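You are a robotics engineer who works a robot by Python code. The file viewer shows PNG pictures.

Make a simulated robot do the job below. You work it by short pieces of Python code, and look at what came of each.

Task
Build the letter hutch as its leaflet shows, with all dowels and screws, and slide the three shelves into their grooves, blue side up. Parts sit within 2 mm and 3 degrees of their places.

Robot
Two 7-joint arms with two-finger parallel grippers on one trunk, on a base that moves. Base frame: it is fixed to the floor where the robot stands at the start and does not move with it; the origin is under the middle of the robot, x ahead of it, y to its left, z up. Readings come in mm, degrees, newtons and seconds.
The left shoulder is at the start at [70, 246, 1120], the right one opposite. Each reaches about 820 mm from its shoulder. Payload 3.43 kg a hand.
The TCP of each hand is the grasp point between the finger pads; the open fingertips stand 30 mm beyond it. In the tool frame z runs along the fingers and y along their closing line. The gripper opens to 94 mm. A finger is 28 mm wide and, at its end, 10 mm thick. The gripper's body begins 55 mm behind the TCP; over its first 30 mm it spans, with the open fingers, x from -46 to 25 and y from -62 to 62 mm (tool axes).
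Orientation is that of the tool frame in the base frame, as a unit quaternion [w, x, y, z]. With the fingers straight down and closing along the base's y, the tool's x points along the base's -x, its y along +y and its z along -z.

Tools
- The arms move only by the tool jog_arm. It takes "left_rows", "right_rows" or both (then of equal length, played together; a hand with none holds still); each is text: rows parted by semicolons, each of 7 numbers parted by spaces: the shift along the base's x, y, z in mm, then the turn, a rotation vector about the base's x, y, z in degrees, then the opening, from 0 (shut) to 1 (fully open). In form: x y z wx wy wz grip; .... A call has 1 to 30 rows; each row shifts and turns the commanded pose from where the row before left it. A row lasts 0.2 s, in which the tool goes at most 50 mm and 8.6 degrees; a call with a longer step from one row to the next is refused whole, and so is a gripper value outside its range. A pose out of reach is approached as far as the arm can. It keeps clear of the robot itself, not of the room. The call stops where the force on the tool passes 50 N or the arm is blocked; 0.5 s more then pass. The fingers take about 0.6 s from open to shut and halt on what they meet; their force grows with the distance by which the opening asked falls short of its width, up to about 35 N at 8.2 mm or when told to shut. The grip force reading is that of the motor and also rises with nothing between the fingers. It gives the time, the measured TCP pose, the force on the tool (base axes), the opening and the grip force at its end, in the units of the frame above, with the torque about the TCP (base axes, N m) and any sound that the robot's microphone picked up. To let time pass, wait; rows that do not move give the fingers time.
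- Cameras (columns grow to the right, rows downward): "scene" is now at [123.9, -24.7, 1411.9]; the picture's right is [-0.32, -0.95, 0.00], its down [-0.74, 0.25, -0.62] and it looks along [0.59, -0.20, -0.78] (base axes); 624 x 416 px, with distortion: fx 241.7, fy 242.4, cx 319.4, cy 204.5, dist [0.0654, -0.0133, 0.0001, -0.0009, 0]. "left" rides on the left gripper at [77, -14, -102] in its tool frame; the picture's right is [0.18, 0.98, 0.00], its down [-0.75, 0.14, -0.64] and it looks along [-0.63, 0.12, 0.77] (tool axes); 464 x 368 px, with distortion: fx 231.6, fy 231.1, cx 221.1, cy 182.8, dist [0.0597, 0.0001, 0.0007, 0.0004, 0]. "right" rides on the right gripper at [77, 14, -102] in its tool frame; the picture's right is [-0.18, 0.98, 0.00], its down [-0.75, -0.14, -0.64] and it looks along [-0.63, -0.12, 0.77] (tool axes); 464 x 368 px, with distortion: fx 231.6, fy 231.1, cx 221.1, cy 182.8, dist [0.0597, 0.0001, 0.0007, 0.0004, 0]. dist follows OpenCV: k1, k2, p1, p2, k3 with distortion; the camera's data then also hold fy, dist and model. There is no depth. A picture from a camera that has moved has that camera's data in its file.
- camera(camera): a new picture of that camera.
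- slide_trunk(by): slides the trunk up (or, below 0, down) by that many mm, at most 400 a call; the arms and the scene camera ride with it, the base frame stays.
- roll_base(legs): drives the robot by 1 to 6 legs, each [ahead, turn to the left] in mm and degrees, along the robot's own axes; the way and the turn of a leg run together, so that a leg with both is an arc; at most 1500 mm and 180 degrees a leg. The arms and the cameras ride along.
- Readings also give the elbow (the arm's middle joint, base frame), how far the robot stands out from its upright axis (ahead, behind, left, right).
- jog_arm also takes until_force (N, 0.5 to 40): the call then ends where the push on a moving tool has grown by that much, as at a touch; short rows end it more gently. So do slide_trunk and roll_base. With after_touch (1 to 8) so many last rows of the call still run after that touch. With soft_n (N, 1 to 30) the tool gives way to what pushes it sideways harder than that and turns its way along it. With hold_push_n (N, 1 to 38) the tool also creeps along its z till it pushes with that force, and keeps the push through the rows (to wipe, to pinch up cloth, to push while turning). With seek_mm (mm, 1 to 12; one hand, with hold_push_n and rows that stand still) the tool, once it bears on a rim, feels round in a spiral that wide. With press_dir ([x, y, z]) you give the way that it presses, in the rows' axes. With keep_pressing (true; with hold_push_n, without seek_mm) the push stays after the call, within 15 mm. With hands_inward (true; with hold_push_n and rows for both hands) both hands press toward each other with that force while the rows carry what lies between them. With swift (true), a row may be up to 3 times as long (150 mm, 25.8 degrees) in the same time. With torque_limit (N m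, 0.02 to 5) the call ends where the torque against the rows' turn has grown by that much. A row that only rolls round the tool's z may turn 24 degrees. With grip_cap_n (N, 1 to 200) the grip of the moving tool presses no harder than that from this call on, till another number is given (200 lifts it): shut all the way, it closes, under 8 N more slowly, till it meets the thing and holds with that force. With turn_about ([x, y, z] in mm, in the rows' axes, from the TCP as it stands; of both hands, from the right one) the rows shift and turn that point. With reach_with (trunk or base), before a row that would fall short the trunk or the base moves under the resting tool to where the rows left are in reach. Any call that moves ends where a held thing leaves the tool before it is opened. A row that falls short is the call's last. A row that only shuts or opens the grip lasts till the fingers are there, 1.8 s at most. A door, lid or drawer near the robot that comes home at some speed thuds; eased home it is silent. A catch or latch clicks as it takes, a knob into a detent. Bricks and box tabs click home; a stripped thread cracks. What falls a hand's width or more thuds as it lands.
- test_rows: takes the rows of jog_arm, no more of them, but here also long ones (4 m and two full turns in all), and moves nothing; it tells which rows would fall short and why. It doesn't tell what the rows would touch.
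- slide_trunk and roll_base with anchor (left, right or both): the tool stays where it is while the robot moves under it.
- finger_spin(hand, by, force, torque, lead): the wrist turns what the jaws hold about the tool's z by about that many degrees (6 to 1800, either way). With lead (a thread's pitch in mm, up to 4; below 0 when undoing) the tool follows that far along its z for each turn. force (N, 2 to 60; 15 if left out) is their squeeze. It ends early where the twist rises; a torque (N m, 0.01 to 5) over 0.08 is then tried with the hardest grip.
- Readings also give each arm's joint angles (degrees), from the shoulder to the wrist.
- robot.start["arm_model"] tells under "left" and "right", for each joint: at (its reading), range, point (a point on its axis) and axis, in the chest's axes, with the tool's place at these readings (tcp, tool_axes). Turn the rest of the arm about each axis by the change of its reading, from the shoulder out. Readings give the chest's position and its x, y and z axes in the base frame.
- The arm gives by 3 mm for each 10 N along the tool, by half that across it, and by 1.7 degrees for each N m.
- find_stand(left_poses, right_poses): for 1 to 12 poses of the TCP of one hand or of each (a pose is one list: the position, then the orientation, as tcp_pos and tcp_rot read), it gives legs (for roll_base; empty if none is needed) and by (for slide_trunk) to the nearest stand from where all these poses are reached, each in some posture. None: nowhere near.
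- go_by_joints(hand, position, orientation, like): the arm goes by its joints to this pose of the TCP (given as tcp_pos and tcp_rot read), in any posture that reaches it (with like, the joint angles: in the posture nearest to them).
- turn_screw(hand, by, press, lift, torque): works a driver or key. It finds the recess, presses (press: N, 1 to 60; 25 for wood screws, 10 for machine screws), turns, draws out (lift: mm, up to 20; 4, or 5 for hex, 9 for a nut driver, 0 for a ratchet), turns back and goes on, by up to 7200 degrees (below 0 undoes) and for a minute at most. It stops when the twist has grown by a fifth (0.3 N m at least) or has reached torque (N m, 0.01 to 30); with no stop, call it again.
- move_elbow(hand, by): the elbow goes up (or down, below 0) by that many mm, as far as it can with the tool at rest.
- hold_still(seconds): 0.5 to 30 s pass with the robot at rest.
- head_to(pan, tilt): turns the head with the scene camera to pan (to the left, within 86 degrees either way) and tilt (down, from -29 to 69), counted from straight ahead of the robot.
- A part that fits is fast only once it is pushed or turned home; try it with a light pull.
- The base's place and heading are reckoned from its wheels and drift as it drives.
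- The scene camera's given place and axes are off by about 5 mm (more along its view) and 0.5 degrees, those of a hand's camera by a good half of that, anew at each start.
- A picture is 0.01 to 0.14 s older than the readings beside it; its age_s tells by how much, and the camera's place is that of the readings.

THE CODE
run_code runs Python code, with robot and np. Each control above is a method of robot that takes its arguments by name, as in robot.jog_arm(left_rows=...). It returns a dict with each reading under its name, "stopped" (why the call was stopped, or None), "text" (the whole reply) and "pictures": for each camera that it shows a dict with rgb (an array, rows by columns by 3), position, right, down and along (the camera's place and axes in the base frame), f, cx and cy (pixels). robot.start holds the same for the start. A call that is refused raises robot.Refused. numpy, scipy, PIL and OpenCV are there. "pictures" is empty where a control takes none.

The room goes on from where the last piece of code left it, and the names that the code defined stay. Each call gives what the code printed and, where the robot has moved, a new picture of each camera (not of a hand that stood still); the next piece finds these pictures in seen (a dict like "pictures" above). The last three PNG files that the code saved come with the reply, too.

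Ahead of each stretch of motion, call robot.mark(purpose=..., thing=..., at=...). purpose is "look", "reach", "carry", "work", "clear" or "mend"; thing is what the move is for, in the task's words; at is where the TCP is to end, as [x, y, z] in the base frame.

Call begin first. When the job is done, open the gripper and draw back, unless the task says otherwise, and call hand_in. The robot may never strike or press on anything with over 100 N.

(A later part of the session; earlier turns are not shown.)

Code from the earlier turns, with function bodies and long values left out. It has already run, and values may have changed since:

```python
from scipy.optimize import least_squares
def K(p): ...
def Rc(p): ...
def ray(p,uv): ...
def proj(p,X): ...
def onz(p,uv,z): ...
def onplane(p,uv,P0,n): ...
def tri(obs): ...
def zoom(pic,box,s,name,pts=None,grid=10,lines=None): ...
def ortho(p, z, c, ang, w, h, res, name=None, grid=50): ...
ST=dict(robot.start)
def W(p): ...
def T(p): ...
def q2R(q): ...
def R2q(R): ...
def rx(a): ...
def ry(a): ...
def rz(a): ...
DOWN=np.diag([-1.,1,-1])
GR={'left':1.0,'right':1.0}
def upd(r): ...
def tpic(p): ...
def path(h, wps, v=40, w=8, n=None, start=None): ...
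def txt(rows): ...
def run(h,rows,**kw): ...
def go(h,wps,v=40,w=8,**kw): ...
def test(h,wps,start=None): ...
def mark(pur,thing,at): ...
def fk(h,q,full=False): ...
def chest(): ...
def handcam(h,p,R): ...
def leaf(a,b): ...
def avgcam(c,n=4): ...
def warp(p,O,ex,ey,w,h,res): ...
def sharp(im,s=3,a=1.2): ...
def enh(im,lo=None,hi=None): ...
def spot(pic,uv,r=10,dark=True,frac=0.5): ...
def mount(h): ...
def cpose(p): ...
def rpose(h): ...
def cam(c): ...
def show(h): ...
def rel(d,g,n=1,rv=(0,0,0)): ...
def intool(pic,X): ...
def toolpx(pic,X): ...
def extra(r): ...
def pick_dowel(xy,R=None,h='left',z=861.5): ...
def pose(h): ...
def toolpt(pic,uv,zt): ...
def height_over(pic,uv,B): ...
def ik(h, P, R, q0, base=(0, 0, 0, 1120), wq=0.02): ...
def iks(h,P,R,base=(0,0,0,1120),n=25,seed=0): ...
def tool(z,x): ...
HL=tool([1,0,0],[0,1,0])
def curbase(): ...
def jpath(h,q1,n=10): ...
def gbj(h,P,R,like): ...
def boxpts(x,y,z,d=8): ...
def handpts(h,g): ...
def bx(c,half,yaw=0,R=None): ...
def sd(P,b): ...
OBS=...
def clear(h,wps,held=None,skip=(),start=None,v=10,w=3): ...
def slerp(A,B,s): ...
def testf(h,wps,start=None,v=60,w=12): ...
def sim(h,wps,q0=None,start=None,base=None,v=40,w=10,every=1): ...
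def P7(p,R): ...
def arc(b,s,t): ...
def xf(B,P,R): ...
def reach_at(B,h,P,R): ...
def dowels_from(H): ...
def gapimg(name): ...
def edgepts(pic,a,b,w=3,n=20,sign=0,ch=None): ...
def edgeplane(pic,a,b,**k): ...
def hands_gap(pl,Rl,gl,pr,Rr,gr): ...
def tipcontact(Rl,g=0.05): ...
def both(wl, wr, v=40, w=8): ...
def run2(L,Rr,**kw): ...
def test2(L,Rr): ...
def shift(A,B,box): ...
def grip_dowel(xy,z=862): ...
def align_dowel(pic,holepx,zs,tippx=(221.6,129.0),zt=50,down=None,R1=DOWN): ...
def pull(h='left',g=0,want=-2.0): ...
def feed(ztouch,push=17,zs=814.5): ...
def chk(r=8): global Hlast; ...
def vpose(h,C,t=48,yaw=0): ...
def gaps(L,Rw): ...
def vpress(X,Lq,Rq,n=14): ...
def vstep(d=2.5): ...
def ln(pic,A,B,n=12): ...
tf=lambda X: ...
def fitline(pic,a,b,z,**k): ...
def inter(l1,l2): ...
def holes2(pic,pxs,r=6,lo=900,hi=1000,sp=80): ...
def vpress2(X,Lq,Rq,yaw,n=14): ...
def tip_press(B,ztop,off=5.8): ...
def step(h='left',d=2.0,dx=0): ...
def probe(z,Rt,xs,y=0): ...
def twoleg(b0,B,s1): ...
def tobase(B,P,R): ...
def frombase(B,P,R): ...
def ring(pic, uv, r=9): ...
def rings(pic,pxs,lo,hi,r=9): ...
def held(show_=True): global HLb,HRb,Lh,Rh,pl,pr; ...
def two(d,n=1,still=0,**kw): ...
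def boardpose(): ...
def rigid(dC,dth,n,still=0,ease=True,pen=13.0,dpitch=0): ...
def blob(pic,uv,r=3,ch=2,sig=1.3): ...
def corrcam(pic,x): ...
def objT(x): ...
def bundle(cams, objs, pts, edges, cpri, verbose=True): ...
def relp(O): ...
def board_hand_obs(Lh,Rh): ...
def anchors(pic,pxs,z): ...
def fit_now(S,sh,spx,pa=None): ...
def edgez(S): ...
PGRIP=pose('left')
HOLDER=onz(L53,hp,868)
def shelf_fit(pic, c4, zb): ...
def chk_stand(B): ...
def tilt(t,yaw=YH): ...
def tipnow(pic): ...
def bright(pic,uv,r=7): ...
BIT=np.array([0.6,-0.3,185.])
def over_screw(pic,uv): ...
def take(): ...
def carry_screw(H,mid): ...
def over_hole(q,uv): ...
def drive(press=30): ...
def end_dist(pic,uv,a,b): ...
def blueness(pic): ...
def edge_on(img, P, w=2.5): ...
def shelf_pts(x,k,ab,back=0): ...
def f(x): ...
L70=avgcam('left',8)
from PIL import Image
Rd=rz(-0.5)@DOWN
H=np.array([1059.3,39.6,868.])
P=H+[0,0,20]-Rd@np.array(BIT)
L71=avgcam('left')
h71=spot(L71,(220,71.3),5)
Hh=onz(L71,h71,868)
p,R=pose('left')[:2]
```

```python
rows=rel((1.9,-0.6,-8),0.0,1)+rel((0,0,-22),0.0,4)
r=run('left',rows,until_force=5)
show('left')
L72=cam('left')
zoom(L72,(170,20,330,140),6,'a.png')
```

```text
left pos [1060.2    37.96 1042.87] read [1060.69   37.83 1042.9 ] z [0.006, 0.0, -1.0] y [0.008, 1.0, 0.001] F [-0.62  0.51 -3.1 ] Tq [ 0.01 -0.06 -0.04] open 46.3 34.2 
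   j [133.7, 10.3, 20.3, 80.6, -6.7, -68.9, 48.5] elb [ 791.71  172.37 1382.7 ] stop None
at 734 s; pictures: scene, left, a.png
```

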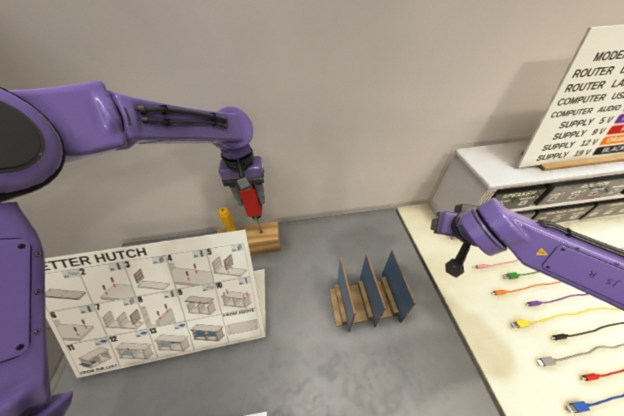

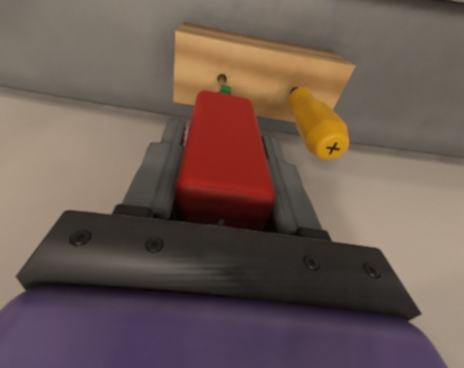

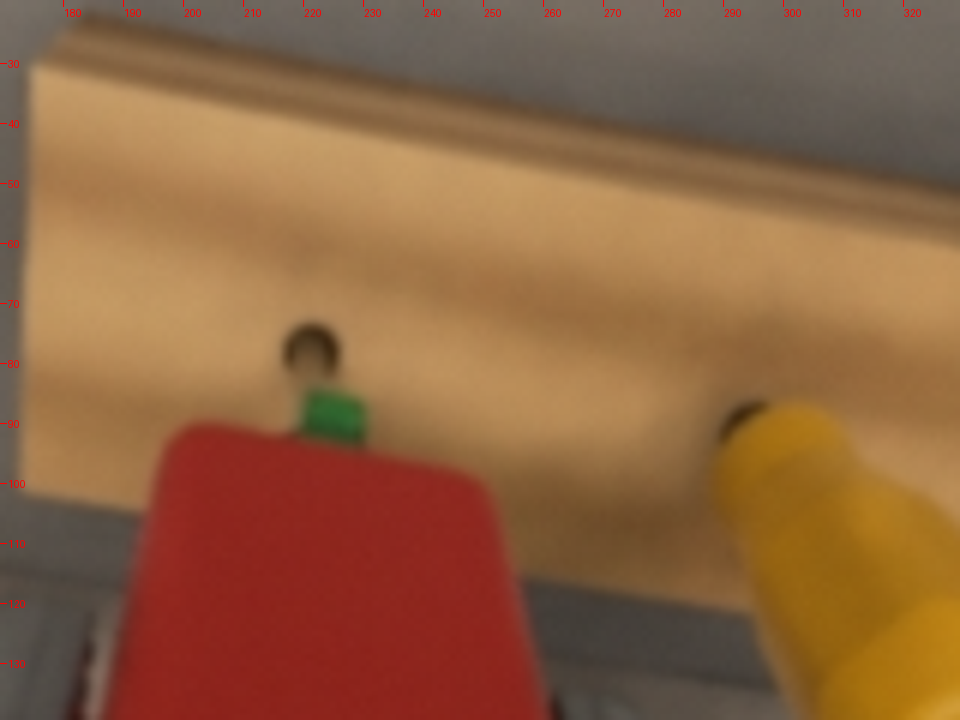

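```python
rows=rel((0,0,-45),0.0,5)+rel((0,0,-13),0.0,5)
r=run('left',rows,until_force=5)
show('left')
```

```text
STOP stopped in row 10 (left hand): the force on the tool changed by as much as was asked; the commanded pose now lies on the row's line, as far along as the tool got
left pos [1060.04   39.38  990.88] read [1060.14   39.55  991.6 ] z [0.006, -0.001, -1.0] y [0.006, 1.0, -0.001] F [ 0.42  0.59 -1.5 ] Tq [ 0.03 -0.01  0.04] open 46.3 34.3 
   j [128.2, 9.2, 18.8, 80.5, -9.4, -61.6, 46.3] elb [ 806.34  170.27 1362.3 ] stop stopped in row 10 (left hand): the force on the tool changed by as much as was asked; the commanded pose now lies on the row's line, as far along as the tool got
at 737 s; pictures: scene, left
```

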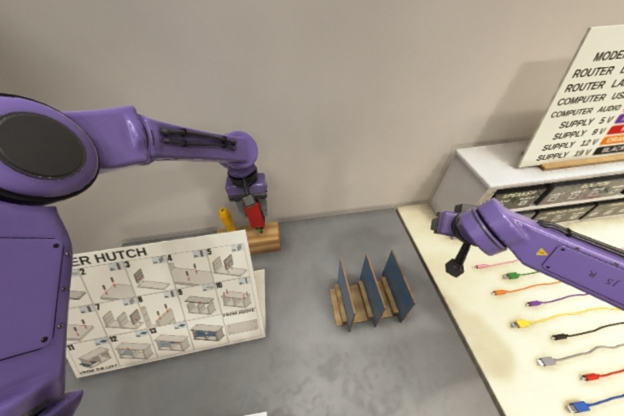

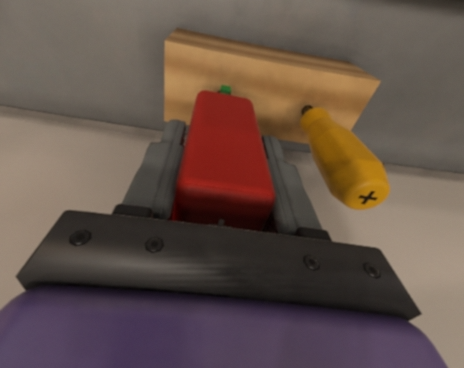

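```python
mark('clear','electric driver',(1060,39,1100))
rows=rel((0,0,-0.5),0.55,1)+rel((0,0,0),0.68,2)+rel((0,0,20),0.68,2)+rel((0,0,90),0.68,3)
r=run('left',rows)
show('left')
S29=avgcam('scene')
zoom(S29,(300,225,440,345),7,'a.png')
```

```text
left pos [1060.12   41.06 1099.43] read [1060.88   42.08 1099.7 ] z [0.007, 0.0, -1.0] y [0.006, 1.0, 0.0] F [-1.14 -0.65 -0.1 ] Tq [-0.02  0.    0.02] open 64.3 0.1 
   j [139.2, 10.0, 19.9, 78.9, -1.1, -76.7, 49.2] elb [ 773.21  176.2  1406.4 ] stop None
at 740 s; pictures: scene, left, a.png
```

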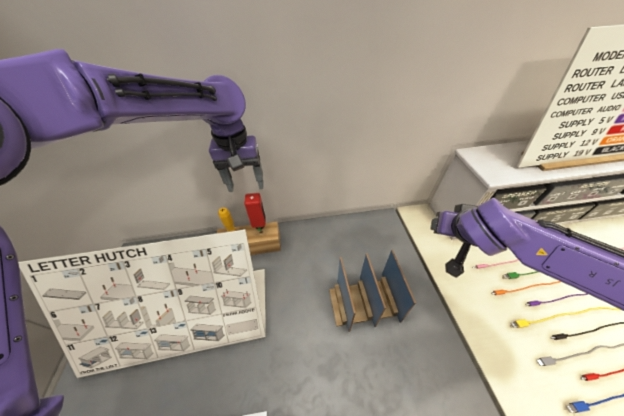

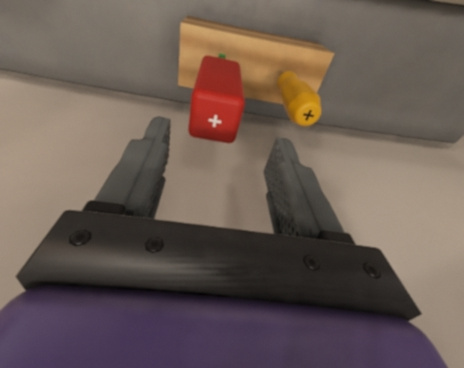

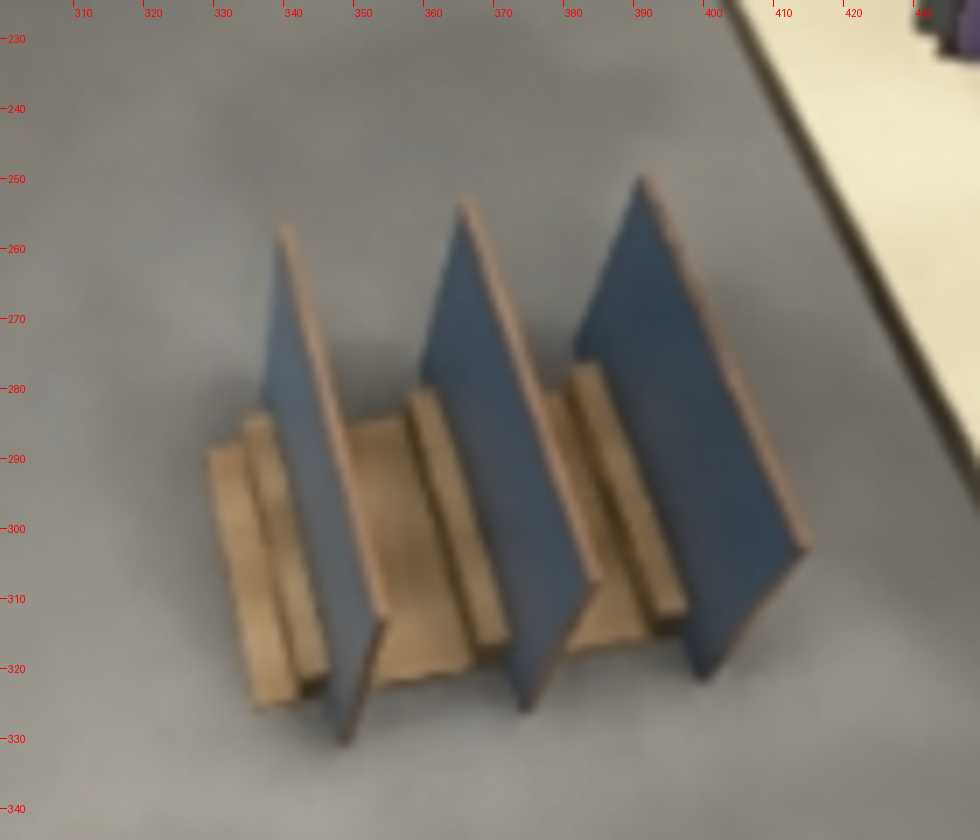

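```python
tops=[((340.2,256.5),(353.8,312.5)),((366,253),(384.5,307)),((391.3,249.5),(414.8,302.3))]
for a,b in tops:
    print(onz(S29,a,945),onz(S29,b,945))
for uv in [(349,331),(374.8,326.2),(400,322)]:
    print(onz(S29,uv,805))
print(onz(S29,(265,326),800.5),onz(S29,(248,230),1056))
L73=cam('left')
print({k:(v if k!='rgb' else v.shape) for k,v in L73.items()})
print(handpts('left',1.0).shape)
p,R=pose('left')
print(R.T@(L73['position']-p), R.T@L73['right'],R.T@L73['down'],R.T@L73['along'])
```

```text
[ 892.72 -185.85  945.  ] [ 754.15 -186.04  945.  ]
[ 892.58 -254.73  945.  ] [ 755.42 -256.34  945.  ]
[ 892.85 -323.52  945.  ] [ 755.6  -326.74  945.  ]
[ 754.62 -188.    805.  ]
[ 755.66 -258.03  805.  ]
[ 755.94 -327.45  805.  ]
[802.53  29.05 800.5 ] [ 929.7    25.85 1056.  ]
{'position': array([ 981.55,   26.09, 1200.6 ]), 'right': array([-0.18,  0.98, -0.  ]), 'down': array([0.75, 0.14, 0.65]), 'along': array([ 0.64,  0.11, -0.76]), 'f': 231.6, 'cx': 221.1, 'cy': 182.8, 'fy': 231.1, 'dist': array([0.06, 0.  , 0.  , 0.  , 0.  ]), 'model': 'radial', 'age_s': 0.047, 'rgb': (368, 464, 3), 'name': 'left', 'tcp': (array([1059.36,   40.04, 1099.16]), array([[-1.  ,  0.01,  0.01],
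       [ 0.01,  1.  ,  0.  ],
       [-0.01,  0.  , -1.  ]]))}
(2238, 3)
[  77.76  -15.43 -101.73] [ 0.18  0.98 -0.  ] [-0.75  0.14 -0.64] [-0.63  0.12  0.77]
at 740 s; pictures: none, as the robot has not moved
```

```python
import cv2
CAMP=np.array([77,-14,-102.]); CR=np.array([0.18,0.98,0.]);CD=np.array([-0.75,0.14,-0.64]);CA=np.array([-0.63,0.12,0.77])
CR=R.T@L73['right'];CD=R.T@L73['down'];CA=R.T@L73['along']
def fakepic(P,Rm,base=L73):
    d=dict(base); d['position']=P+Rm@CAMP; d['right']=Rm@CR; d['down']=Rm@CD; d['along']=Rm@CA; d['tcp']=(P,Rm); return d
def face(v=-181):
    us=np.linspace(754,893,8); zs=np.linspace(805,945,8)
    return np.array([(u,v,945) for u in us]+[(754,v,z) for z in zs]+[(893,v,z) for z in zs]+[(u,v,805) for u in (758,766,881,889)])
cands=[]
for a in (40,45,50,55):
  for yaw in (-20,-10,0,10,20,30):
    z=rz(yaw)@np.array([0,-np.cos(np.radians(a)),-np.sin(np.radians(a))]); x=rz(yaw)@np.array([0,np.sin(np.radians(a)),-np.cos(np.radians(a))])
    Rm=tool(z,x)
    for cu in (780,800,820):
      for cv in (0,20,40):
        for cz in (930,945,960):
            P=np.array([cu,cv,cz])-Rm@CAMP
            pic=fakepic(P,Rm)
            uv=np.array([proj(pic,X) for X in face()])
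            if uv[:,1].min()>6 and uv[:,1].max()<195 and uv[:,0].min()>125 and uv[:,0].max()<330:
                cands.append((a,yaw,cu,cv,cz,P.round(0),uv.min(0).round(0),uv.max(0).round(0)))
for c in cands: print(c)
```

```text
(40, 0, 800, 40, 945, array([814., -88., 938.]), array([143.,  20.]), array([308., 194.]))
at 740 s; pictures: none, as the robot has not moved
```

```python
from PIL import Image, ImageDraw
OBS['leaf']=(np.array([866.,236.,928.]),OBS['leaf'][1],OBS['leaf'][2])
OBS['rack']=(np.array([823.,-254.,875.]),np.array([71.,75.,72.]),np.eye(3))
def lookpose(a,yaw,c):
    z=rz(yaw)@np.array([0,-np.cos(np.radians(a)),-np.sin(np.radians(a))]); x=rz(yaw)@np.array([0,np.sin(np.radians(a)),-np.cos(np.radians(a))])
    Rm=tool(z,x); return np.array(c)-Rm@CAMP,Rm
ims=[]
for a,yaw,c in [(40,0,(808,35,940)),(38,5,(805,25,935)),(42,5,(805,45,940))]:
    P,Rm=lookpose(a,yaw,c)
    pic=fakepic(P,Rm)
    im=Image.fromarray(L73['rgb']).convert('RGB'); d=ImageDraw.Draw(im)
    hp=handpts('left',1.0)
    for q in hp[hp[:,2]>-60]:
        uv=proj(pic,P+Rm@q); d.point(tuple(uv),fill=(255,255,0))
    for X in face():
        uv=proj(pic,X); d.ellipse([uv[0]-2,uv[1]-2,uv[0]+2,uv[1]+2],fill=(0,255,255))
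    ims.append(np.array(im))
    wps=[((960,-60,1110),slerp(pose('left')[1],Rm,0.35),0.9),((860,-85,1030),slerp(pose('left')[1],Rm,0.8),1.0),(P,Rm,1.0)]
    print(P, clear('left',wps))
    print(testf('left',wps))
Image.fromarray(np.hstack(ims)).save('a.png')
```

```text
clear ('hand', 'leaf') (np.float64(3.3), [822.0, -93.0, 933.0])
[822.   -92.63 933.42] None
every row is in reach
   clear ('hand', 'leaf') (np.float64(4.6), [830.0, -101.0, 933.0])
[ 830.08 -101.08  932.88] None
every row is in reach
   clear ('hand', 'leaf') (np.float64(-1.2), [830.0, -81.0, 929.0])
[830.04 -80.62 928.97] None
every row is in reach
at 740 s; pictures: scene, a.png
```

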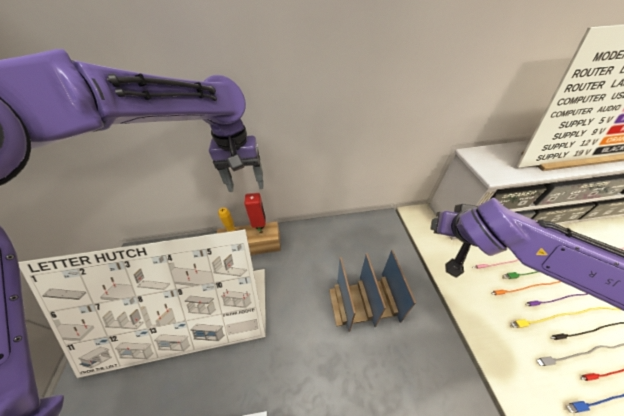

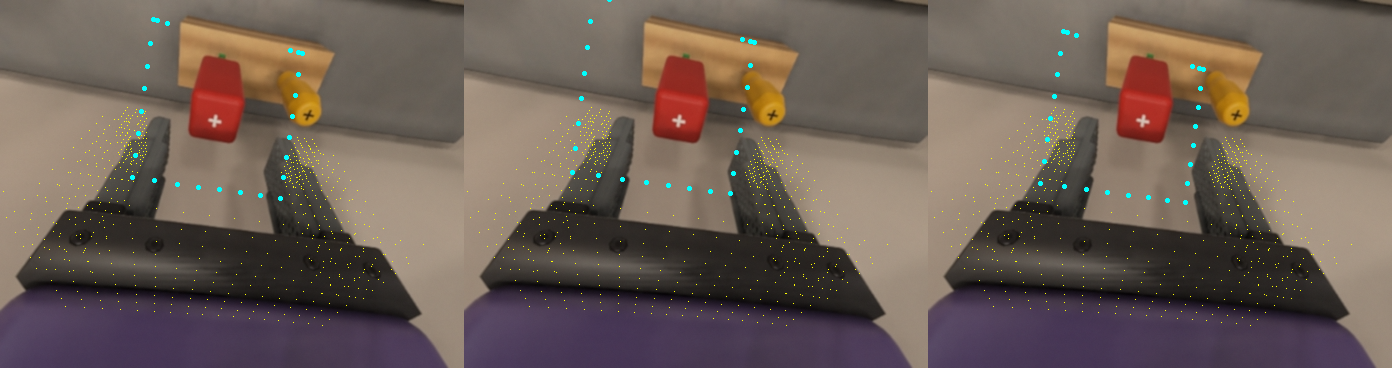

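```python
ims=[]
for a,yaw,c in [(41,8,(772,32,940)),(42,10,(765,28,945)),(42,12,(755,30,945))]:
    P,Rm=lookpose(a,yaw,c)
    pic=fakepic(P,Rm)
    im=Image.fromarray(L73['rgb']).convert('RGB'); d=ImageDraw.Draw(im)
    hp=handpts('left',1.0)
    for q in hp[hp[:,2]>-60]:
        uv=proj(pic,P+Rm@q); d.point(tuple(uv),fill=(255,255,0))
    for X in face():
        uv=proj(pic,X); d.ellipse([uv[0]-2,uv[1]-2,uv[0]+2,uv[1]+2],fill=(0,255,255))
    ims.append(np.array(im))
    wps=[((960,-60,1115),slerp(pose('left')[1],Rm,0.35),0.9),((835,-90,1030),slerp(pose('left')[1],Rm,0.8),1.0),(P,Rm,1.0)]
    print(P, clear('left',wps))
    print(testf('left',wps))
    sim('left',wps,every=4)
Image.fromarray(np.hstack(ims)).save('a.png')
```

```text
clear ('hand', 'leaf') (np.float64(26.3), [804.0, -92.0, 931.0])
[803.61 -92.31 931.19] None
every row is in reach
0 [1035.   16. 1103.] [144.  12.  23.  88.  -6. -68.  45.] 0.0 [ 757.  187. 1421.]
4 [ 935.  -66. 1098.] [154.  19.  32. 117. -24. -37.  29.] 0.0 [ 717.  224. 1446.]
8 [ 835.  -90. 1030.] [153.  15.  27. 139. -51.   9.   5.] 0.0 [ 721.  210. 1446.]
   clear ('hand', 'leaf') (np.float64(33.7), [801.0, -95.0, 934.0])
[800.9  -94.96 933.97] None
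every row is in reach
0 [1035.   16. 1103.] [144.  12.  23.  88.  -6. -68.  45.] 0.0 [ 757.  186. 1421.]
4 [ 935.  -66. 1098.] [154.  18.  32. 116. -24. -37.  30.] 0.0 [ 716.  220. 1447.]
8 [ 835.  -90. 1030.] [155.  13.  27. 139. -49.  10.   7.] 0.0 [ 714.  198. 1452.]
   clear ('hand', 'leaf') (np.float64(38.7), [795.0, -92.0, 934.0])
[795.17 -91.63 933.97] None
every row is in reach
0 [1035.   16. 1103.] [144.  11.  23.  88.  -6. -68.  45.] 0.0 [ 757.  186. 1421.]
4 [ 935.  -66. 1098.] [155.  17.  32. 116. -24. -37.  31.] 0.0 [ 714.  217. 1449.]
8 [ 835.  -90. 1030.] [156.  10.  27. 140. -48.  12.   8.] 0.0 [ 707.  187. 1457.]
at 740 s; pictures: scene, a.png
```

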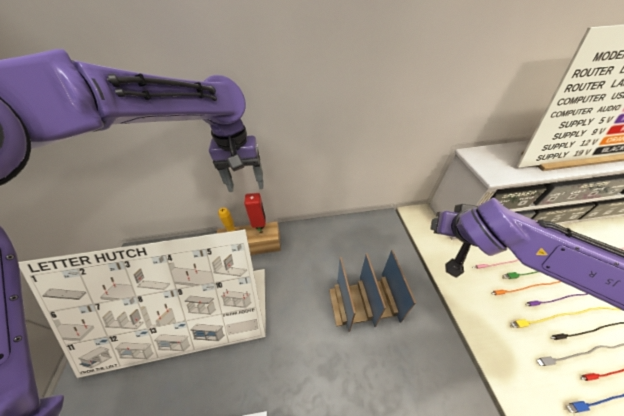

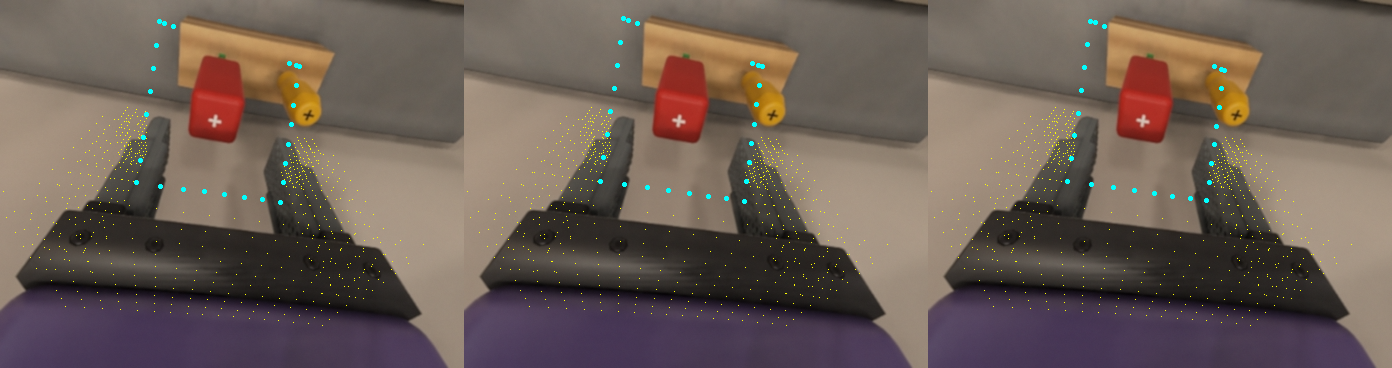

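```python
P,Rm=lookpose(42,9,(768,28,938))
wps=[((960,-60,1115),slerp(pose('left')[1],Rm,0.35),0.9),((835,-90,1030),slerp(pose('left')[1],Rm,0.8),1.0),(P,Rm,1.0)]
print(P,clear('left',wps)); testf('left',wps)
mark('look','shelves (which side is the width)',P)
r=go('left',wps,v=40,w=8)
show('left')
L74=avgcam('left',12)
Image.fromarray(np.clip(L74['rgb'],0,255).astype(np.uint8)).resize((1392,1104),Image.BICUBIC).save('a.png')
```

```text
clear ('hand', 'leaf') (np.float64(29.4), [802.0, -96.0, 927.0])
[801.75 -95.57 926.97] None
left pos [801.29 -98.04 928.1 ] read [802.46 -97.82 928.6 ] z [0.113, -0.734, -0.67] y [0.988, 0.152, 0.001] F [-0.21 -0.29 -0.3 ] Tq [-0.02 -0.02 -0.01] open 93.7 0.1 
   j [133.1, -2.3, 18.3, 135.3, -61.4, 45.5, -23.2] elb [ 782.82  111.55 1382.9 ] stop None
at 743 s; pictures: scene, left, a.png
```

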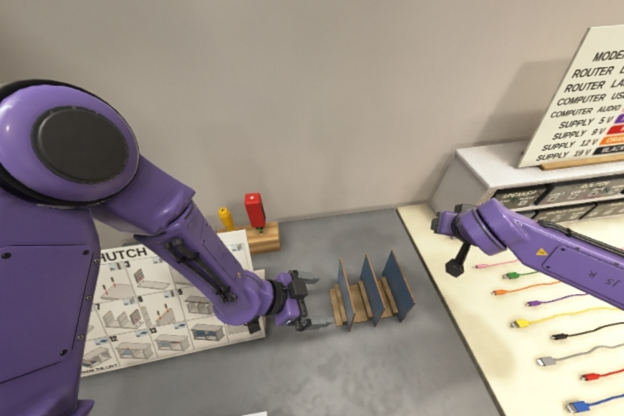

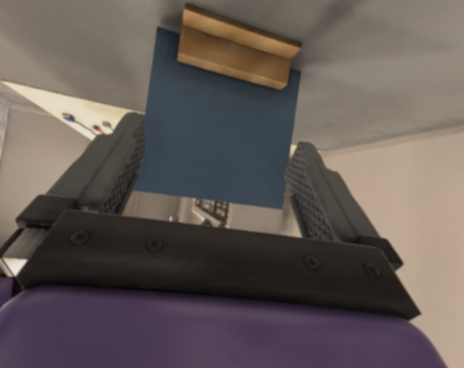

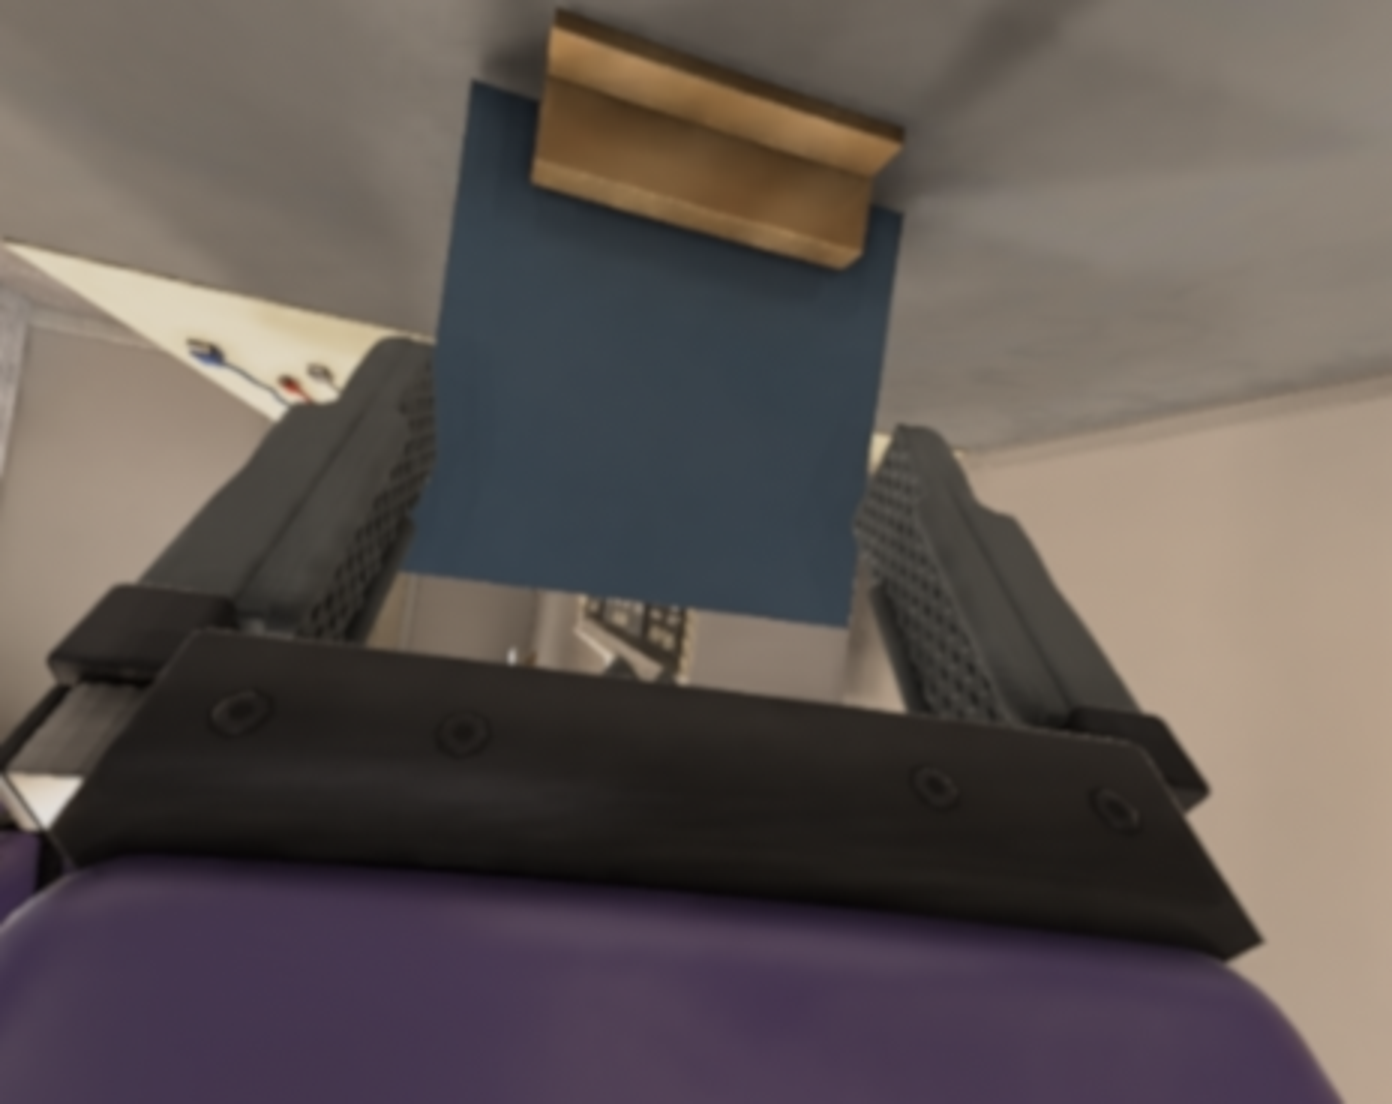

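```python
from scipy.ndimage import map_coordinates
from scipy.special import erf
from scipy.spatial.transform import Rotation as Rot
L74=avgcam('left',30)
def edge_fit(img,a,b,n=20,w=3.5):
    a=np.array(a,float);b=np.array(b,float);t=(b-a)/np.linalg.norm(b-a);nn=np.array([-t[1],t[0]])
    out=[];sg=[]
    for s in np.linspace(0,1,n):
        c=a+(b-a)*s; ds=np.linspace(-w,w,29)
        pr=np.mean([map_coordinates(img,[(c[1]+k*t[1]+ds*nn[1]),(c[0]+k*t[0]+ds*nn[0])],order=3,mode='nearest',prefilter=True) for k in (-0.7,0,0.7)],axis=0)
        f=lambda x: x[0]+x[1]*0.5*(1+erf((ds-x[2])/(np.sqrt(2)*abs(x[3]))))-pr
        r=least_squares(f,[pr[0],pr[-1]-pr[0],0,0.8])
        out.append(c+nn*r.x[2]); sg.append((r.x[3],r.x[0],r.x[1]))
    return np.array(out),np.array(sg)
rgb=L74['rgb'].astype(float)
segs={'front':[((156.7,31),(144.9,107))],'rear':[((300.2,75),(291.2,140)),((284.6,191),(282.9,204))],'top':[((138,190.6),(177,195.2)),((234,202.3),(277,207.6))],'bot':[((161,27.3),(175,31.9)),((293,68.7),(297.5,70))]}
def fitall(img):
    E={}
    for k,ss in segs.items():
        ps=[];
        for a,b in ss:
            n=max(3,int(np.hypot(a[0]-b[0],a[1]-b[1])/2))
            q,sg=edge_fit(img,a,b,n); ps.append(q)
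        E[k]=np.vstack(ps)
    return E
def solve(E,pic,vv=-181.,wp=1.0):
    def res(x):
        Rr=Rot.from_rotvec(np.radians(x[:3])).as_matrix(); C=np.array([823,vv,875.]); n=Rr[:,1]
        out=[]
        for k,ax,val in (('front',0,x[3]),('rear',0,x[4]),('bot',2,x[5]),('top',2,x[6])):
            for uv in E[k]:
                X=onplane(pic,uv,C,n); out.append(((X-C)@Rr[:,ax]-val)/0.15)
        return np.r_[out,x[:3]/wp]
    r=least_squares(res,[0,0,0,-70,70,-70,70])
    return r.x,np.sqrt(np.mean(r.fun[:-3]**2))*0.15
for name,img in (('R',rgb[...,0]),('G',rgb[...,1]),('R-B',rgb[...,0]-rgb[...,2]),('Rlin',(rgb[...,0]/255)**2.2*255)):
    E=fitall(img)
    for wp in (0.05,1.0):
        x,rms=solve(E,L74,wp=wp)
        print(name,wp,x.round(2),'W',round(x[4]-x[3],2),'H',round(x[6]-x[5],2),'rms',round(rms,3))
E=fitall(rgb[...,0])
zoom(L74,(120,0,320,220),5,'a.png',pts=list(np.vstack(list(E.values()))))
```

```text
R 0.05 [  0.1   -0.     0.28 -73.32  67.13 -68.72  71.29] W 140.45 H 140.01 rms 0.144
R 1.0 [  0.15  -0.06   0.97 -73.42  66.64 -68.86  71.3 ] W 140.06 H 140.16 rms 0.08
G 0.05 [  0.1   -0.01   0.29 -73.36  67.16 -68.77  71.33] W 140.52 H 140.1 rms 0.159
G 1.0 [  0.17  -0.06   1.   -73.47  66.65 -68.91  71.34] W 140.12 H 140.25 rms 0.099
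R-B 0.05 [  0.02   0.04   0.24 -73.16  67.05 -68.56  71.24] W 140.21 H 139.8 rms 0.121
R-B 1.0 [ -0.04  -0.02   0.82 -73.26  66.64 -68.75  71.25] W 139.91 H 140.0 rms 0.071
Rlin 0.05 [  0.13  -0.02   0.31 -73.54  67.39 -68.92  71.54] W 140.93 H 140.46 rms 0.155
Rlin 1.0 [  0.23  -0.08   1.04 -73.65  66.85 -69.03  71.55] W 140.51 H 140.58 rms 0.083
at 743 s; pictures: a.png
```

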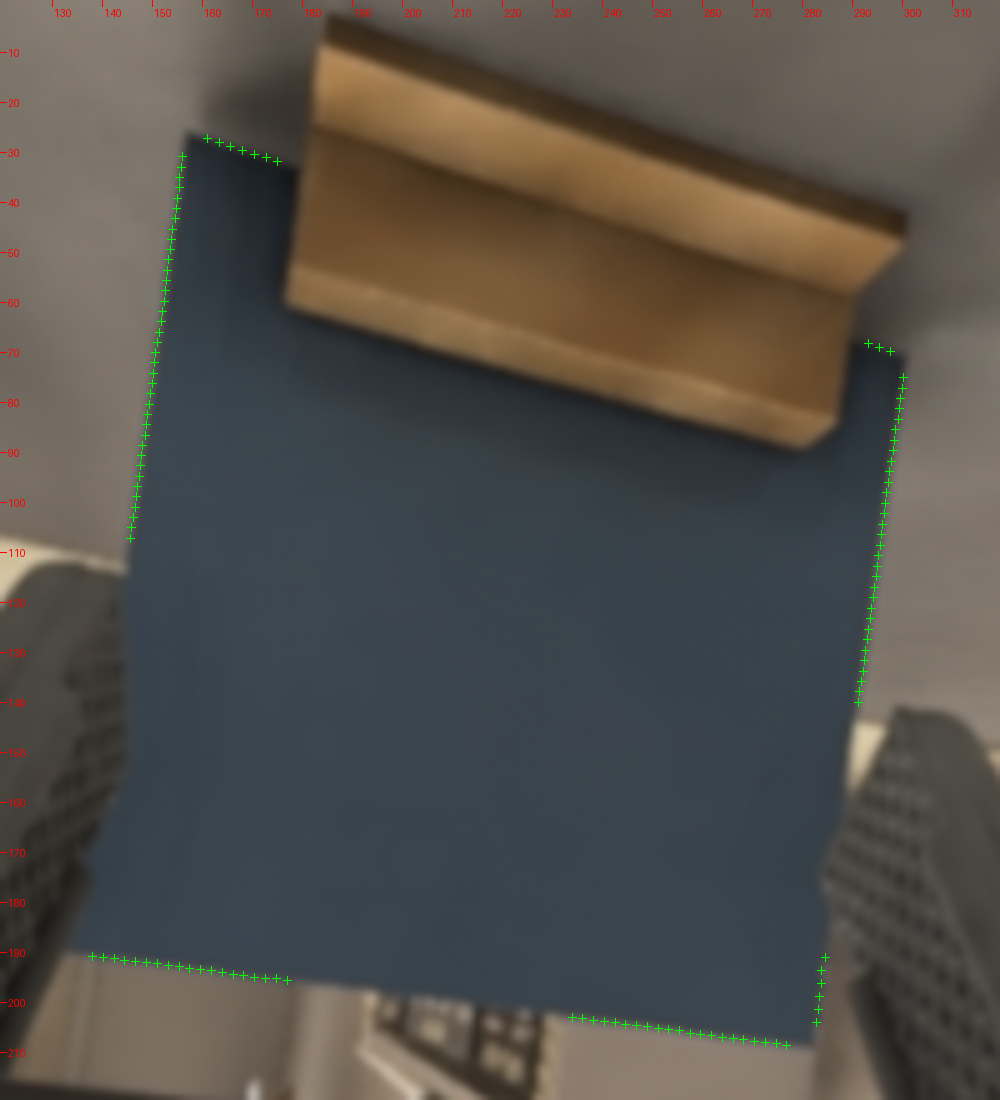

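```python
print(ST['trunk travel left (down, up)'], ST['chest position'])
def boxd(X,b):
    c,h,Rb=b; q=np.abs((X-c)@Rb)-h
    return (np.linalg.norm(np.maximum(q,0),axis=1)+np.minimum(q.max(1),0))
def sweep(h,P,Rm,g,B0,legs,n=25):
    Pb,Rb=tobase(B0,np.array(P,float),Rm); hp=handpts(h,g); best={}; b=tuple(B0[:3])
    for s,t in legs:
        for f in np.linspace(0,1,n):
            bb=arc(b,s*f,t*f); Pw,Rw=frombase(tuple(bb)+(B0[3],),Pb,Rb); X=hp@Rw.T+Pw
            for k,o in OBS.items():
                d=boxd(X,o).min()
                if d<best.get(k,(1e9,))[0]: best[k]=(round(d,1),Pw.round(0))
        b=arc(b,s,t)
    return b,Pw.round(1),sorted(best.items(),key=lambda kv:kv[1][0])[:3]
B0=curbase(); back=[[-308.3,-6.3],[-70,25.7]]
print(arc(B0[:3],10,0))
for P in [(880,-60,1060),(900,-50,1070),(930,-40,1080)]:
    print(sweep('left',P,rz(-21)@DOWN,0.0,B0,back))
p,R=pose('right'); print(sweep('right',p,R,0.45,B0,back))
```

```text
[-786.0, 54.0] [401.9, -222.1, 1205.3]
Traceback (most recent call last):
  File "code263", line 17, in <module>
    print(arc(B0[:3],10,0))
          ~~~^^^^^^^^^^^^^
  File "code47", line 4, in arc
    return (b[0]+ch*np.cos(a+tt/2),b[1]+ch*np.sin(a+tt/2),b[2]+t,b[3])
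                                                                 ~^^^
IndexError: tuple index out of range
at 743 s; pictures: none, as the robot has not moved
```

```python
def sweep(h,P,Rm,g,B0,legs,n=25):
    Pb,Rb=tobase(B0,np.array(P,float),Rm); hp=handpts(h,g); best={}; b=tuple(B0)
    for s,t in legs:
        for f in np.linspace(0,1,n):
            bb=arc(b,s*f,t*f); Pw,Rw=frombase(bb,Pb,Rb); X=hp@Rw.T+Pw
            for k,o in OBS.items():
                d=boxd(X,o).min()
                if d<best.get(k,(1e9,))[0]: best[k]=(round(d,1),Pw.round(0))
        b=arc(b,s,t)
    return np.round(b,1),Pw.round(1),sorted(best.items(),key=lambda kv:kv[1][0])[:3]
B0=curbase(); back=[[-308.3,-6.3],[-70,25.7]]
for P in [(880,-60,1060),(900,-50,1070),(930,-40,1080)]:
    print(sweep('left',P,rz(-21)@DOWN,0.0,B0,back))
p,R=pose('right'); print(sweep('right',p,R,0.45,B0,back))
BR=(87,3,10.5,1206.4)
qR=np.array(ST['right_joint angles'])
p0,R0=frombase(BR,*tobase(B0,p,R)); print(p0,R0)
RG=tilt(55,0.5)
RI=rz(35-1.8)@HL
print(RG,RI)
for vs,(vb,zb) in ((-183,(213,861)),(-253,(213,910)),(-323,(69,887))):
    wps=[((700,vs,955),RG,0.35),((767,vs,910),RG,0.35),((740,vs,960),RG,0.0),((600,-190,960),slerp(RG,RI,0.3),0.),((420,-140,900),slerp(RG,RI,0.7),0.),((350,0,zb),RI,0.),((350,vb,zb),RI,0.),((503,vb,zb),RI,0.)]
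    sim('right',wps,q0=qR,start=(p0,R0),base=BR,every=3)
    print()
```

```text
(array([  84. ,    3.4,   10.6, 1205.3]), array([ 484. ,  147.8, 1060. ]), [('hutch', (np.float64(60.0), array([ 484.,  148., 1060.]))), ('leaf', (np.float64(67.5), array([ 880.,  -60., 1060.]))), ('rack', (np.float64(133.6), array([ 867.,  -60., 1060.])))])
(array([  84. ,    3.4,   10.6, 1205.3]), array([ 499.5,  163.9, 1070. ]), [('leaf', (np.float64(64.2), array([ 900.,  -50., 1070.]))), ('hutch', (np.float64(70.0), array([ 500.,  164., 1070.]))), ('rack', (np.float64(147.5), array([ 875.,  -50., 1070.])))])
(array([  84. ,    3.4,   10.6, 1205.3]), array([ 524.5,  183.3, 1080. ]), [('leaf', (np.float64(46.8), array([ 930.,  -40., 1080.]))), ('hutch', (np.float64(80.0), array([ 524.,  183., 1080.]))), ('rack', (np.float64(161.3), array([ 880.,  -40., 1080.])))])
(array([  84. ,    3.4,   10.6, 1205.3]), array([ 618.4, -208.1, 1028.6]), [('rack', (np.float64(90.9), array([ 860., -440., 1029.]))), ('hutch', (np.float64(171.0), array([ 618., -208., 1029.]))), ('rackbase', (np.float64(178.9), array([ 744., -437., 1029.])))])
[ 621.18 -209.15 1028.6 ] [[-0.79  0.07  0.61]
 [ 0.06  1.   -0.04]
 [-0.61  0.   -0.79]]
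[[-0.57 -0.01  0.82]
 [-0.01  1.    0.01]
 [-0.82  0.   -0.57]] [[-0.55  0.    0.84]
 [ 0.84  0.    0.55]
 [ 0.    1.    0.  ]]
0 [ 647. -200. 1004.] [  68.   76.  100.  129.   14.   83. -128.] 0.0 [ 341. -480. 1176.]
3 [ 722. -183.  940.] [  61.   65.   97.  112.   -4.   67. -115.] 0.0 [ 377. -447. 1136.]
6 [ 754. -183.  935.] [  61.   61.   98.  104.   -1.   63. -117.] 0.0 [ 390. -434. 1130.]
9 [ 670. -186.  960.] [ 57.  76.  99. 125.  -3.  59. -99.] 0.0 [ 334. -481. 1157.]
12 [ 564. -180.  948.] [ 47.  91.  93. 141. -30.  49. -57.] 0.0 [ 273. -508. 1190.]
13 [ 528. -170.  936.] [ 50.  91.  80. 142. -50.  50. -40.] 6.0 [ 269. -509. 1187.]
14 [ 492. -160.  924.] [ 54.  89.  67. 142. -69.  55. -25.] 9.3 [ 271. -508. 1179.]
15 [ 456. -150.  912.] [ 53.  87.  58. 142. -84.  64. -18.] 6.2 [ 277. -505. 1168.]
18 [392. -84. 884.] [  39.   65.   58.  135. -103.   89.  -15.] 0.0 [ 325. -460. 1084.]
21 [350.   0. 861.] [  28.   42.   63.  120. -114.  102.  -13.] 0.0 [ 328. -380.  995.]
24 [350. 107. 861.] [  26.   23.   70.  108. -105.  100.  -20.] 0.0 [ 326. -291.  952.]
27 [350. 213. 861.] [ 25.   3.  74.  91. -98.  97. -20.] 0.0 [ 312. -194.  939.]
30 [465. 213. 861.] [ 36.   7.  79.  87. -84.  85.  -9.] 0.0 [ 365. -204.  967.]

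0 [ 647. -224. 1004.] [  68.   81.  101.  129.   17.   78. -129.] 0.0 [ 323. -490. 1184.]
3 [ 722. -253.  940.] [  60.   75.   97.  112.    1.   55. -113.] 0.0 [ 340. -477. 1157.]
6 [ 754. -253.  935.] [  61.   70.   97.  105.    5.   52. -115.] 0.0 [ 358. -464. 1149.]
9 [ 670. -222.  960.] [ 58.  82.  98. 125.  -1.  52. -97.] 0.0 [ 312. -493. 1173.]
12 [ 564. -180.  948.] [ 49.  91.  91. 141. -30.  49. -57.] 0.0 [ 273. -508. 1190.]
13 [ 528. -170.  936.] [ 52.  91.  79. 142. -50.  50. -40.] 6.0 [ 269. -509. 1187.]
14 [ 492. -160.  924.] [ 55.  89.  65. 142. -69.  55. -25.] 9.3 [ 271. -508. 1179.]
15 [ 456. -150.  912.] [ 54.  87.  57. 142. -84.  64. -18.] 6.2 [ 277. -505. 1169.]
18 [385. -70. 905.] [  39.   64.   58.  138. -104.   91.  -18.] 0.0 [ 328. -455. 1079.]
21 [350.  36. 910.] [  29.   38.   67.  127. -109.  101.  -23.] 0.0 [ 335. -362.  987.]
24 [350. 142. 910.] [  27.   18.   73.  113. -100.  100.  -29.] 0.0 [ 331. -265.  949.]
27 [388. 213. 910.] [ 31.   7.  78. 100. -90.  95. -25.] 0.0 [ 342. -204.  953.]
30 [503. 213. 910.] [ 41.  10.  83.  94. -77.  81. -13.] 0.0 [ 390. -215.  986.]

0 [ 641. -238. 1010.] [  69.   84.  101.  130.   20.   77. -131.] 0.0 [ 310. -496. 1190.]
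3 [ 700. -323.  955.] [  61.   88.   95.  116.    7.   44. -113.] 0.0 [ 289. -503. 1189.]
6 [ 767. -323.  910.] [  60.   74.   94.   96.    9.   37. -112.] 0.0 [ 344. -475. 1155.]
9 [ 712. -296.  960.] [  62.   84.   96.  114.   10.   43. -110.] 0.0 [ 304. -498. 1182.]
12 [ 628. -217.  960.] [ 58.  89.  93. 132.  -8.  47. -82.] 0.0 [ 285. -505. 1188.]
15 [ 528. -170.  936.] [ 55.  91.  76. 142. -50.  50. -40.] 6.0 [ 269. -509. 1187.]
16 [ 492. -160.  924.] [ 58.  89.  63. 142. -69.  55. -25.] 9.3 [ 271. -508. 1179.]
17 [ 456. -150.  912.] [ 56.  86.  55. 142. -84.  64. -18.] 6.2 [ 278. -504. 1169.]
18 [ 420. -140.  900.] [ 51.  82.  52. 141. -95.  74. -14.] 0.0 [ 288. -499. 1153.]
21 [368. -35. 890.] [  35.   52.   60.  131. -109.   98.  -17.] 0.0 [ 338. -419. 1036.]
24 [350.  69. 887.] [  28.   30.   67.  118. -107.  102.  -22.] 0.0 [ 336. -326.  969.]
27 [465.  69. 887.] [ 43.  35.  71. 115. -90.  90.  -8.] 0.0 [ 389. -335. 1013.]
at 743 s; pictures: none, as the robot has not moved
```

```python
back=[[-340,-6.3],[-70,25.7]]
PT=(925,-48,1075); RT=rz(-21)@DOWN
print(sweep('left',PT,RT,0.7,B0,back))
p,R=pose('right'); print(sweep('right',p,R,0.45,B0,back))
pl,Rl=pose('left')
wps=[((830,-92,1010),slerp(pl is None or Rl,RT,0.3) if False else slerp(Rl,RT,0.3),0.9),(PT,RT,0.7)]
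print(clear('left',wps)); print(testf('left',wps))
```

```text
(array([  53. ,   10. ,   10.6, 1205.3]), array([ 491.4,  180.6, 1075. ]), [('leaf', (np.float64(22.6), array([ 925.,  -48., 1075.]))), ('hutch', (np.float64(75.0), array([ 491.,  181., 1075.]))), ('rack', (np.float64(130.5), array([ 897.,  -48., 1075.])))])
(array([  53. ,   10. ,   10.6, 1205.3]), array([-1088.9,  -791.9, -1028.6]), [('blue', (np.float64(2062.8), array([ -889.,  -440., -1029.]))), ('cream', (np.float64(2198.5), array([ -889.,  -440., -1029.]))), ('table', (np.float64(2201.5), array([ -889.,  -440., -1029.])))])
   clear ('hand', 'table') (np.float64(-15.0), [580.0, -93.0, 712.0])
   clear ('hand', 'hutch') (np.float64(-6.4), [605.0, -93.0, 743.0])
   clear ('hand', 'leaf') (np.float64(-4.0), [734.0, -92.0, 896.0])
   clear ('hand', 'rack') (np.float64(33.2), [759.0, -92.0, 926.0])
None
left hand would fall short: row 4, 5, 6, 7, 8, 9, 10, 11, 12, 13, 14, 15, 16, 17, 18, 19, 20, 21, 22, 23, 24 (row 4: the arm would meet the robot's body; short by 42.0 mm and 1.0 degrees; no clear posture reaches the last pose from here; with reach_with the robot looks for a place from which the rows are in reach)
at 743 s; pictures: scene
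```

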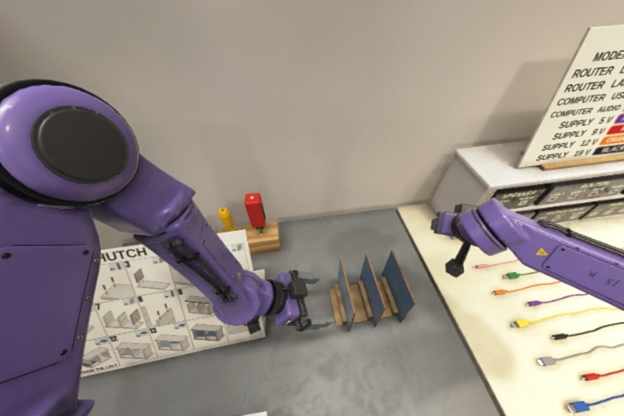

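```python
RT=rz(-21)
import types
def names(co):
    s=set(co.co_names)
    for c in co.co_consts:
        if isinstance(c,types.CodeType): s|=names(c)
    return s
used={}
for n in ['W','T','pose','show','cam','avgcam','upd','mark','rel','run','path','go','both','run2','test2','gaps','testf','sim','ik','iks','fk','gbj','curbase','arc','twoleg','tobase','frombase','clear','proj','ray','onz','onplane','tri','spot','intool','toolpt','toolpx','zoom','ortho','tilt','tool','slerp','handpts','hands_gap','bx','boxpts','extra']:
    for g in names(globals()[n].__code__):
        if g in globals() and not isinstance(globals()[g],types.ModuleType): used.setdefault(g,[]).append(n)
for k,v in used.items():
    x=globals()[k]; print(k, type(x).__name__, (x.__code__.co_filename if hasattr(x,'__code__') else ''), v[:5])
show('left');show('right'); print(curbase())
```

```text
RT ndarray  ['W', 'T', 'gbj']
cam function code18 ['pose', 'avgcam']
rpose function code18 ['pose', 'show']
pose function code30 ['show', 'path', 'both', 'gaps', 'sim']
T function code5 ['show', 'path', 'gaps', 'sim', 'ik']
ST dict  ['show', 'upd', 'sim']
tpic function code5 ['cam']
cpose function code18 ['cam']
robot Robot  ['cam', 'mark', 'run', 'run2', 'test2']
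mark function code5 ['mark']
W function code5 ['mark', 'rel', 'path', 'gbj']
upd function code5 ['run', 'run2', 'gbj']
txt function code5 ['run', 'run2', 'test2', 'testf']
GR dict  ['run', 'path', 'both', 'run2', 'clear']
Rot type  ['path', 'gaps', 'sim', 'ik', 'fk']
run function code5 ['go']
path function code5 ['go', 'both', 'testf', 'sim', 'clear']
hands_gap function code76 ['gaps']
curbase function code36 ['sim']
ik function code34 ['sim', 'iks']
fk function code6 ['ik']
rz function code5 ['ik', 'tobase', 'frombase', 'tilt', 'bx']
AM dict  ['ik', 'iks', 'fk']
R2q function code5 ['gbj']
chest function code6 ['curbase']
arc function code47 ['twoleg']
handpts function code41 ['clear', 'hands_gap']
OBS dict  ['clear']
sd function code41 ['clear']
Rc function code2 ['proj', 'ray', 'ortho']
K function code2 ['proj', 'ray']
ray function code2 ['onz', 'onplane', 'tri']
proj function code2 ['tri', 'toolpx']
solve function code262 ['tri']
intool function code24 ['toolpt']
onplane function code2 ['toolpt']
crop function code1 ['zoom']
DOWN ndarray  ['tilt']
ry function code5 ['tilt']
boxpts function code41 ['handpts']
cKDTree type  ['hands_gap']
left pos [801.29 -98.04 928.1 ] read [802.46 -97.82 928.6 ] z [0.113, -0.734, -0.67] y [0.988, 0.152, 0.001] F [-0.21 -0.29 -0.3 ] Tq [-0.02 -0.02 -0.01] open 93.7 0.1 
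   j [133.1, -2.3, 18.3, 135.3, -61.4, 45.5, -23.2] elb [ 782.82  111.55 1382.9 ] stop None
right pos [ 888.62 -440.35 1028.6 ] read [ 887.83 -440.49 1028.8 ] z [0.565, -0.241, -0.789] y [0.395, 0.919, 0.003] F [ 0.27  0.96 -0.2 ] Tq [0.03 0.   0.  ] open 42.1 0.0 
   j [72.4, 79.8, 103.0, 133.0, 22.5, 89.8, -134.1] elb [ 521.12 -603.86 1188.5 ] stop None
(np.float64(454.7994950032366), np.float64(-63.32013380277234), np.float64(-8.83371189167994), np.float64(1205.3))
at 743 s; pictures: none, as the robot has not moved
```

```python
B0=curbase()
PTR=(915,-62,1075); RTR=rz(-21)@DOWN
print(sweep('left',PTR,RTR,0.7,B0,back))
p,R=pose('right'); print(sweep('right',p,R,0.45,B0,back))
pl,Rl=pose('left')
wps=[((830,-95,1010),slerp(Rl,RTR,0.3),0.9),(PTR,RTR,0.7)]
clear('left',wps); testf('left',wps)
sim('left',wps,every=3)
```

```text
(array([  53. ,   10. ,   10.6, 1205.3]), array([ 486.7,  164.1, 1075. ]), [('leaf', (np.float64(38.7), array([ 915.,  -62., 1075.]))), ('hutch', (np.float64(75.0), array([ 487.,  164., 1075.]))), ('rack', (np.float64(121.7), array([ 901.,  -62., 1075.])))])
(array([  53. ,   10. ,   10.6, 1205.3]), array([ 587.4, -201.5, 1028.6]), [('rack', (np.float64(90.8), array([ 857., -440., 1029.]))), ('hutch', (np.float64(166.2), array([ 587., -202., 1029.]))), ('rackbase', (np.float64(178.4), array([ 747., -436., 1029.])))])
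   clear ('hand', 'leaf') (np.float64(35.2), [804.0, -98.0, 937.0])
   clear ('hand', 'rack') (np.float64(38.8), [814.0, -97.0, 964.0])
0 [811. -97. 955.] [142.  -1.  22. 138. -56.  35. -12.] 0.0 [ 759.  124. 1415.]
3 [ 844.  -89. 1021.] [154.   9.  31. 134. -37.  -6.  14.] 0.0 [ 715.  178. 1453.]
6 [ 887.  -73. 1053.] [154.   6.  32. 119. -15. -39.  31.] 0.0 [ 710.  163. 1456.]
at 743 s; pictures: scene
```

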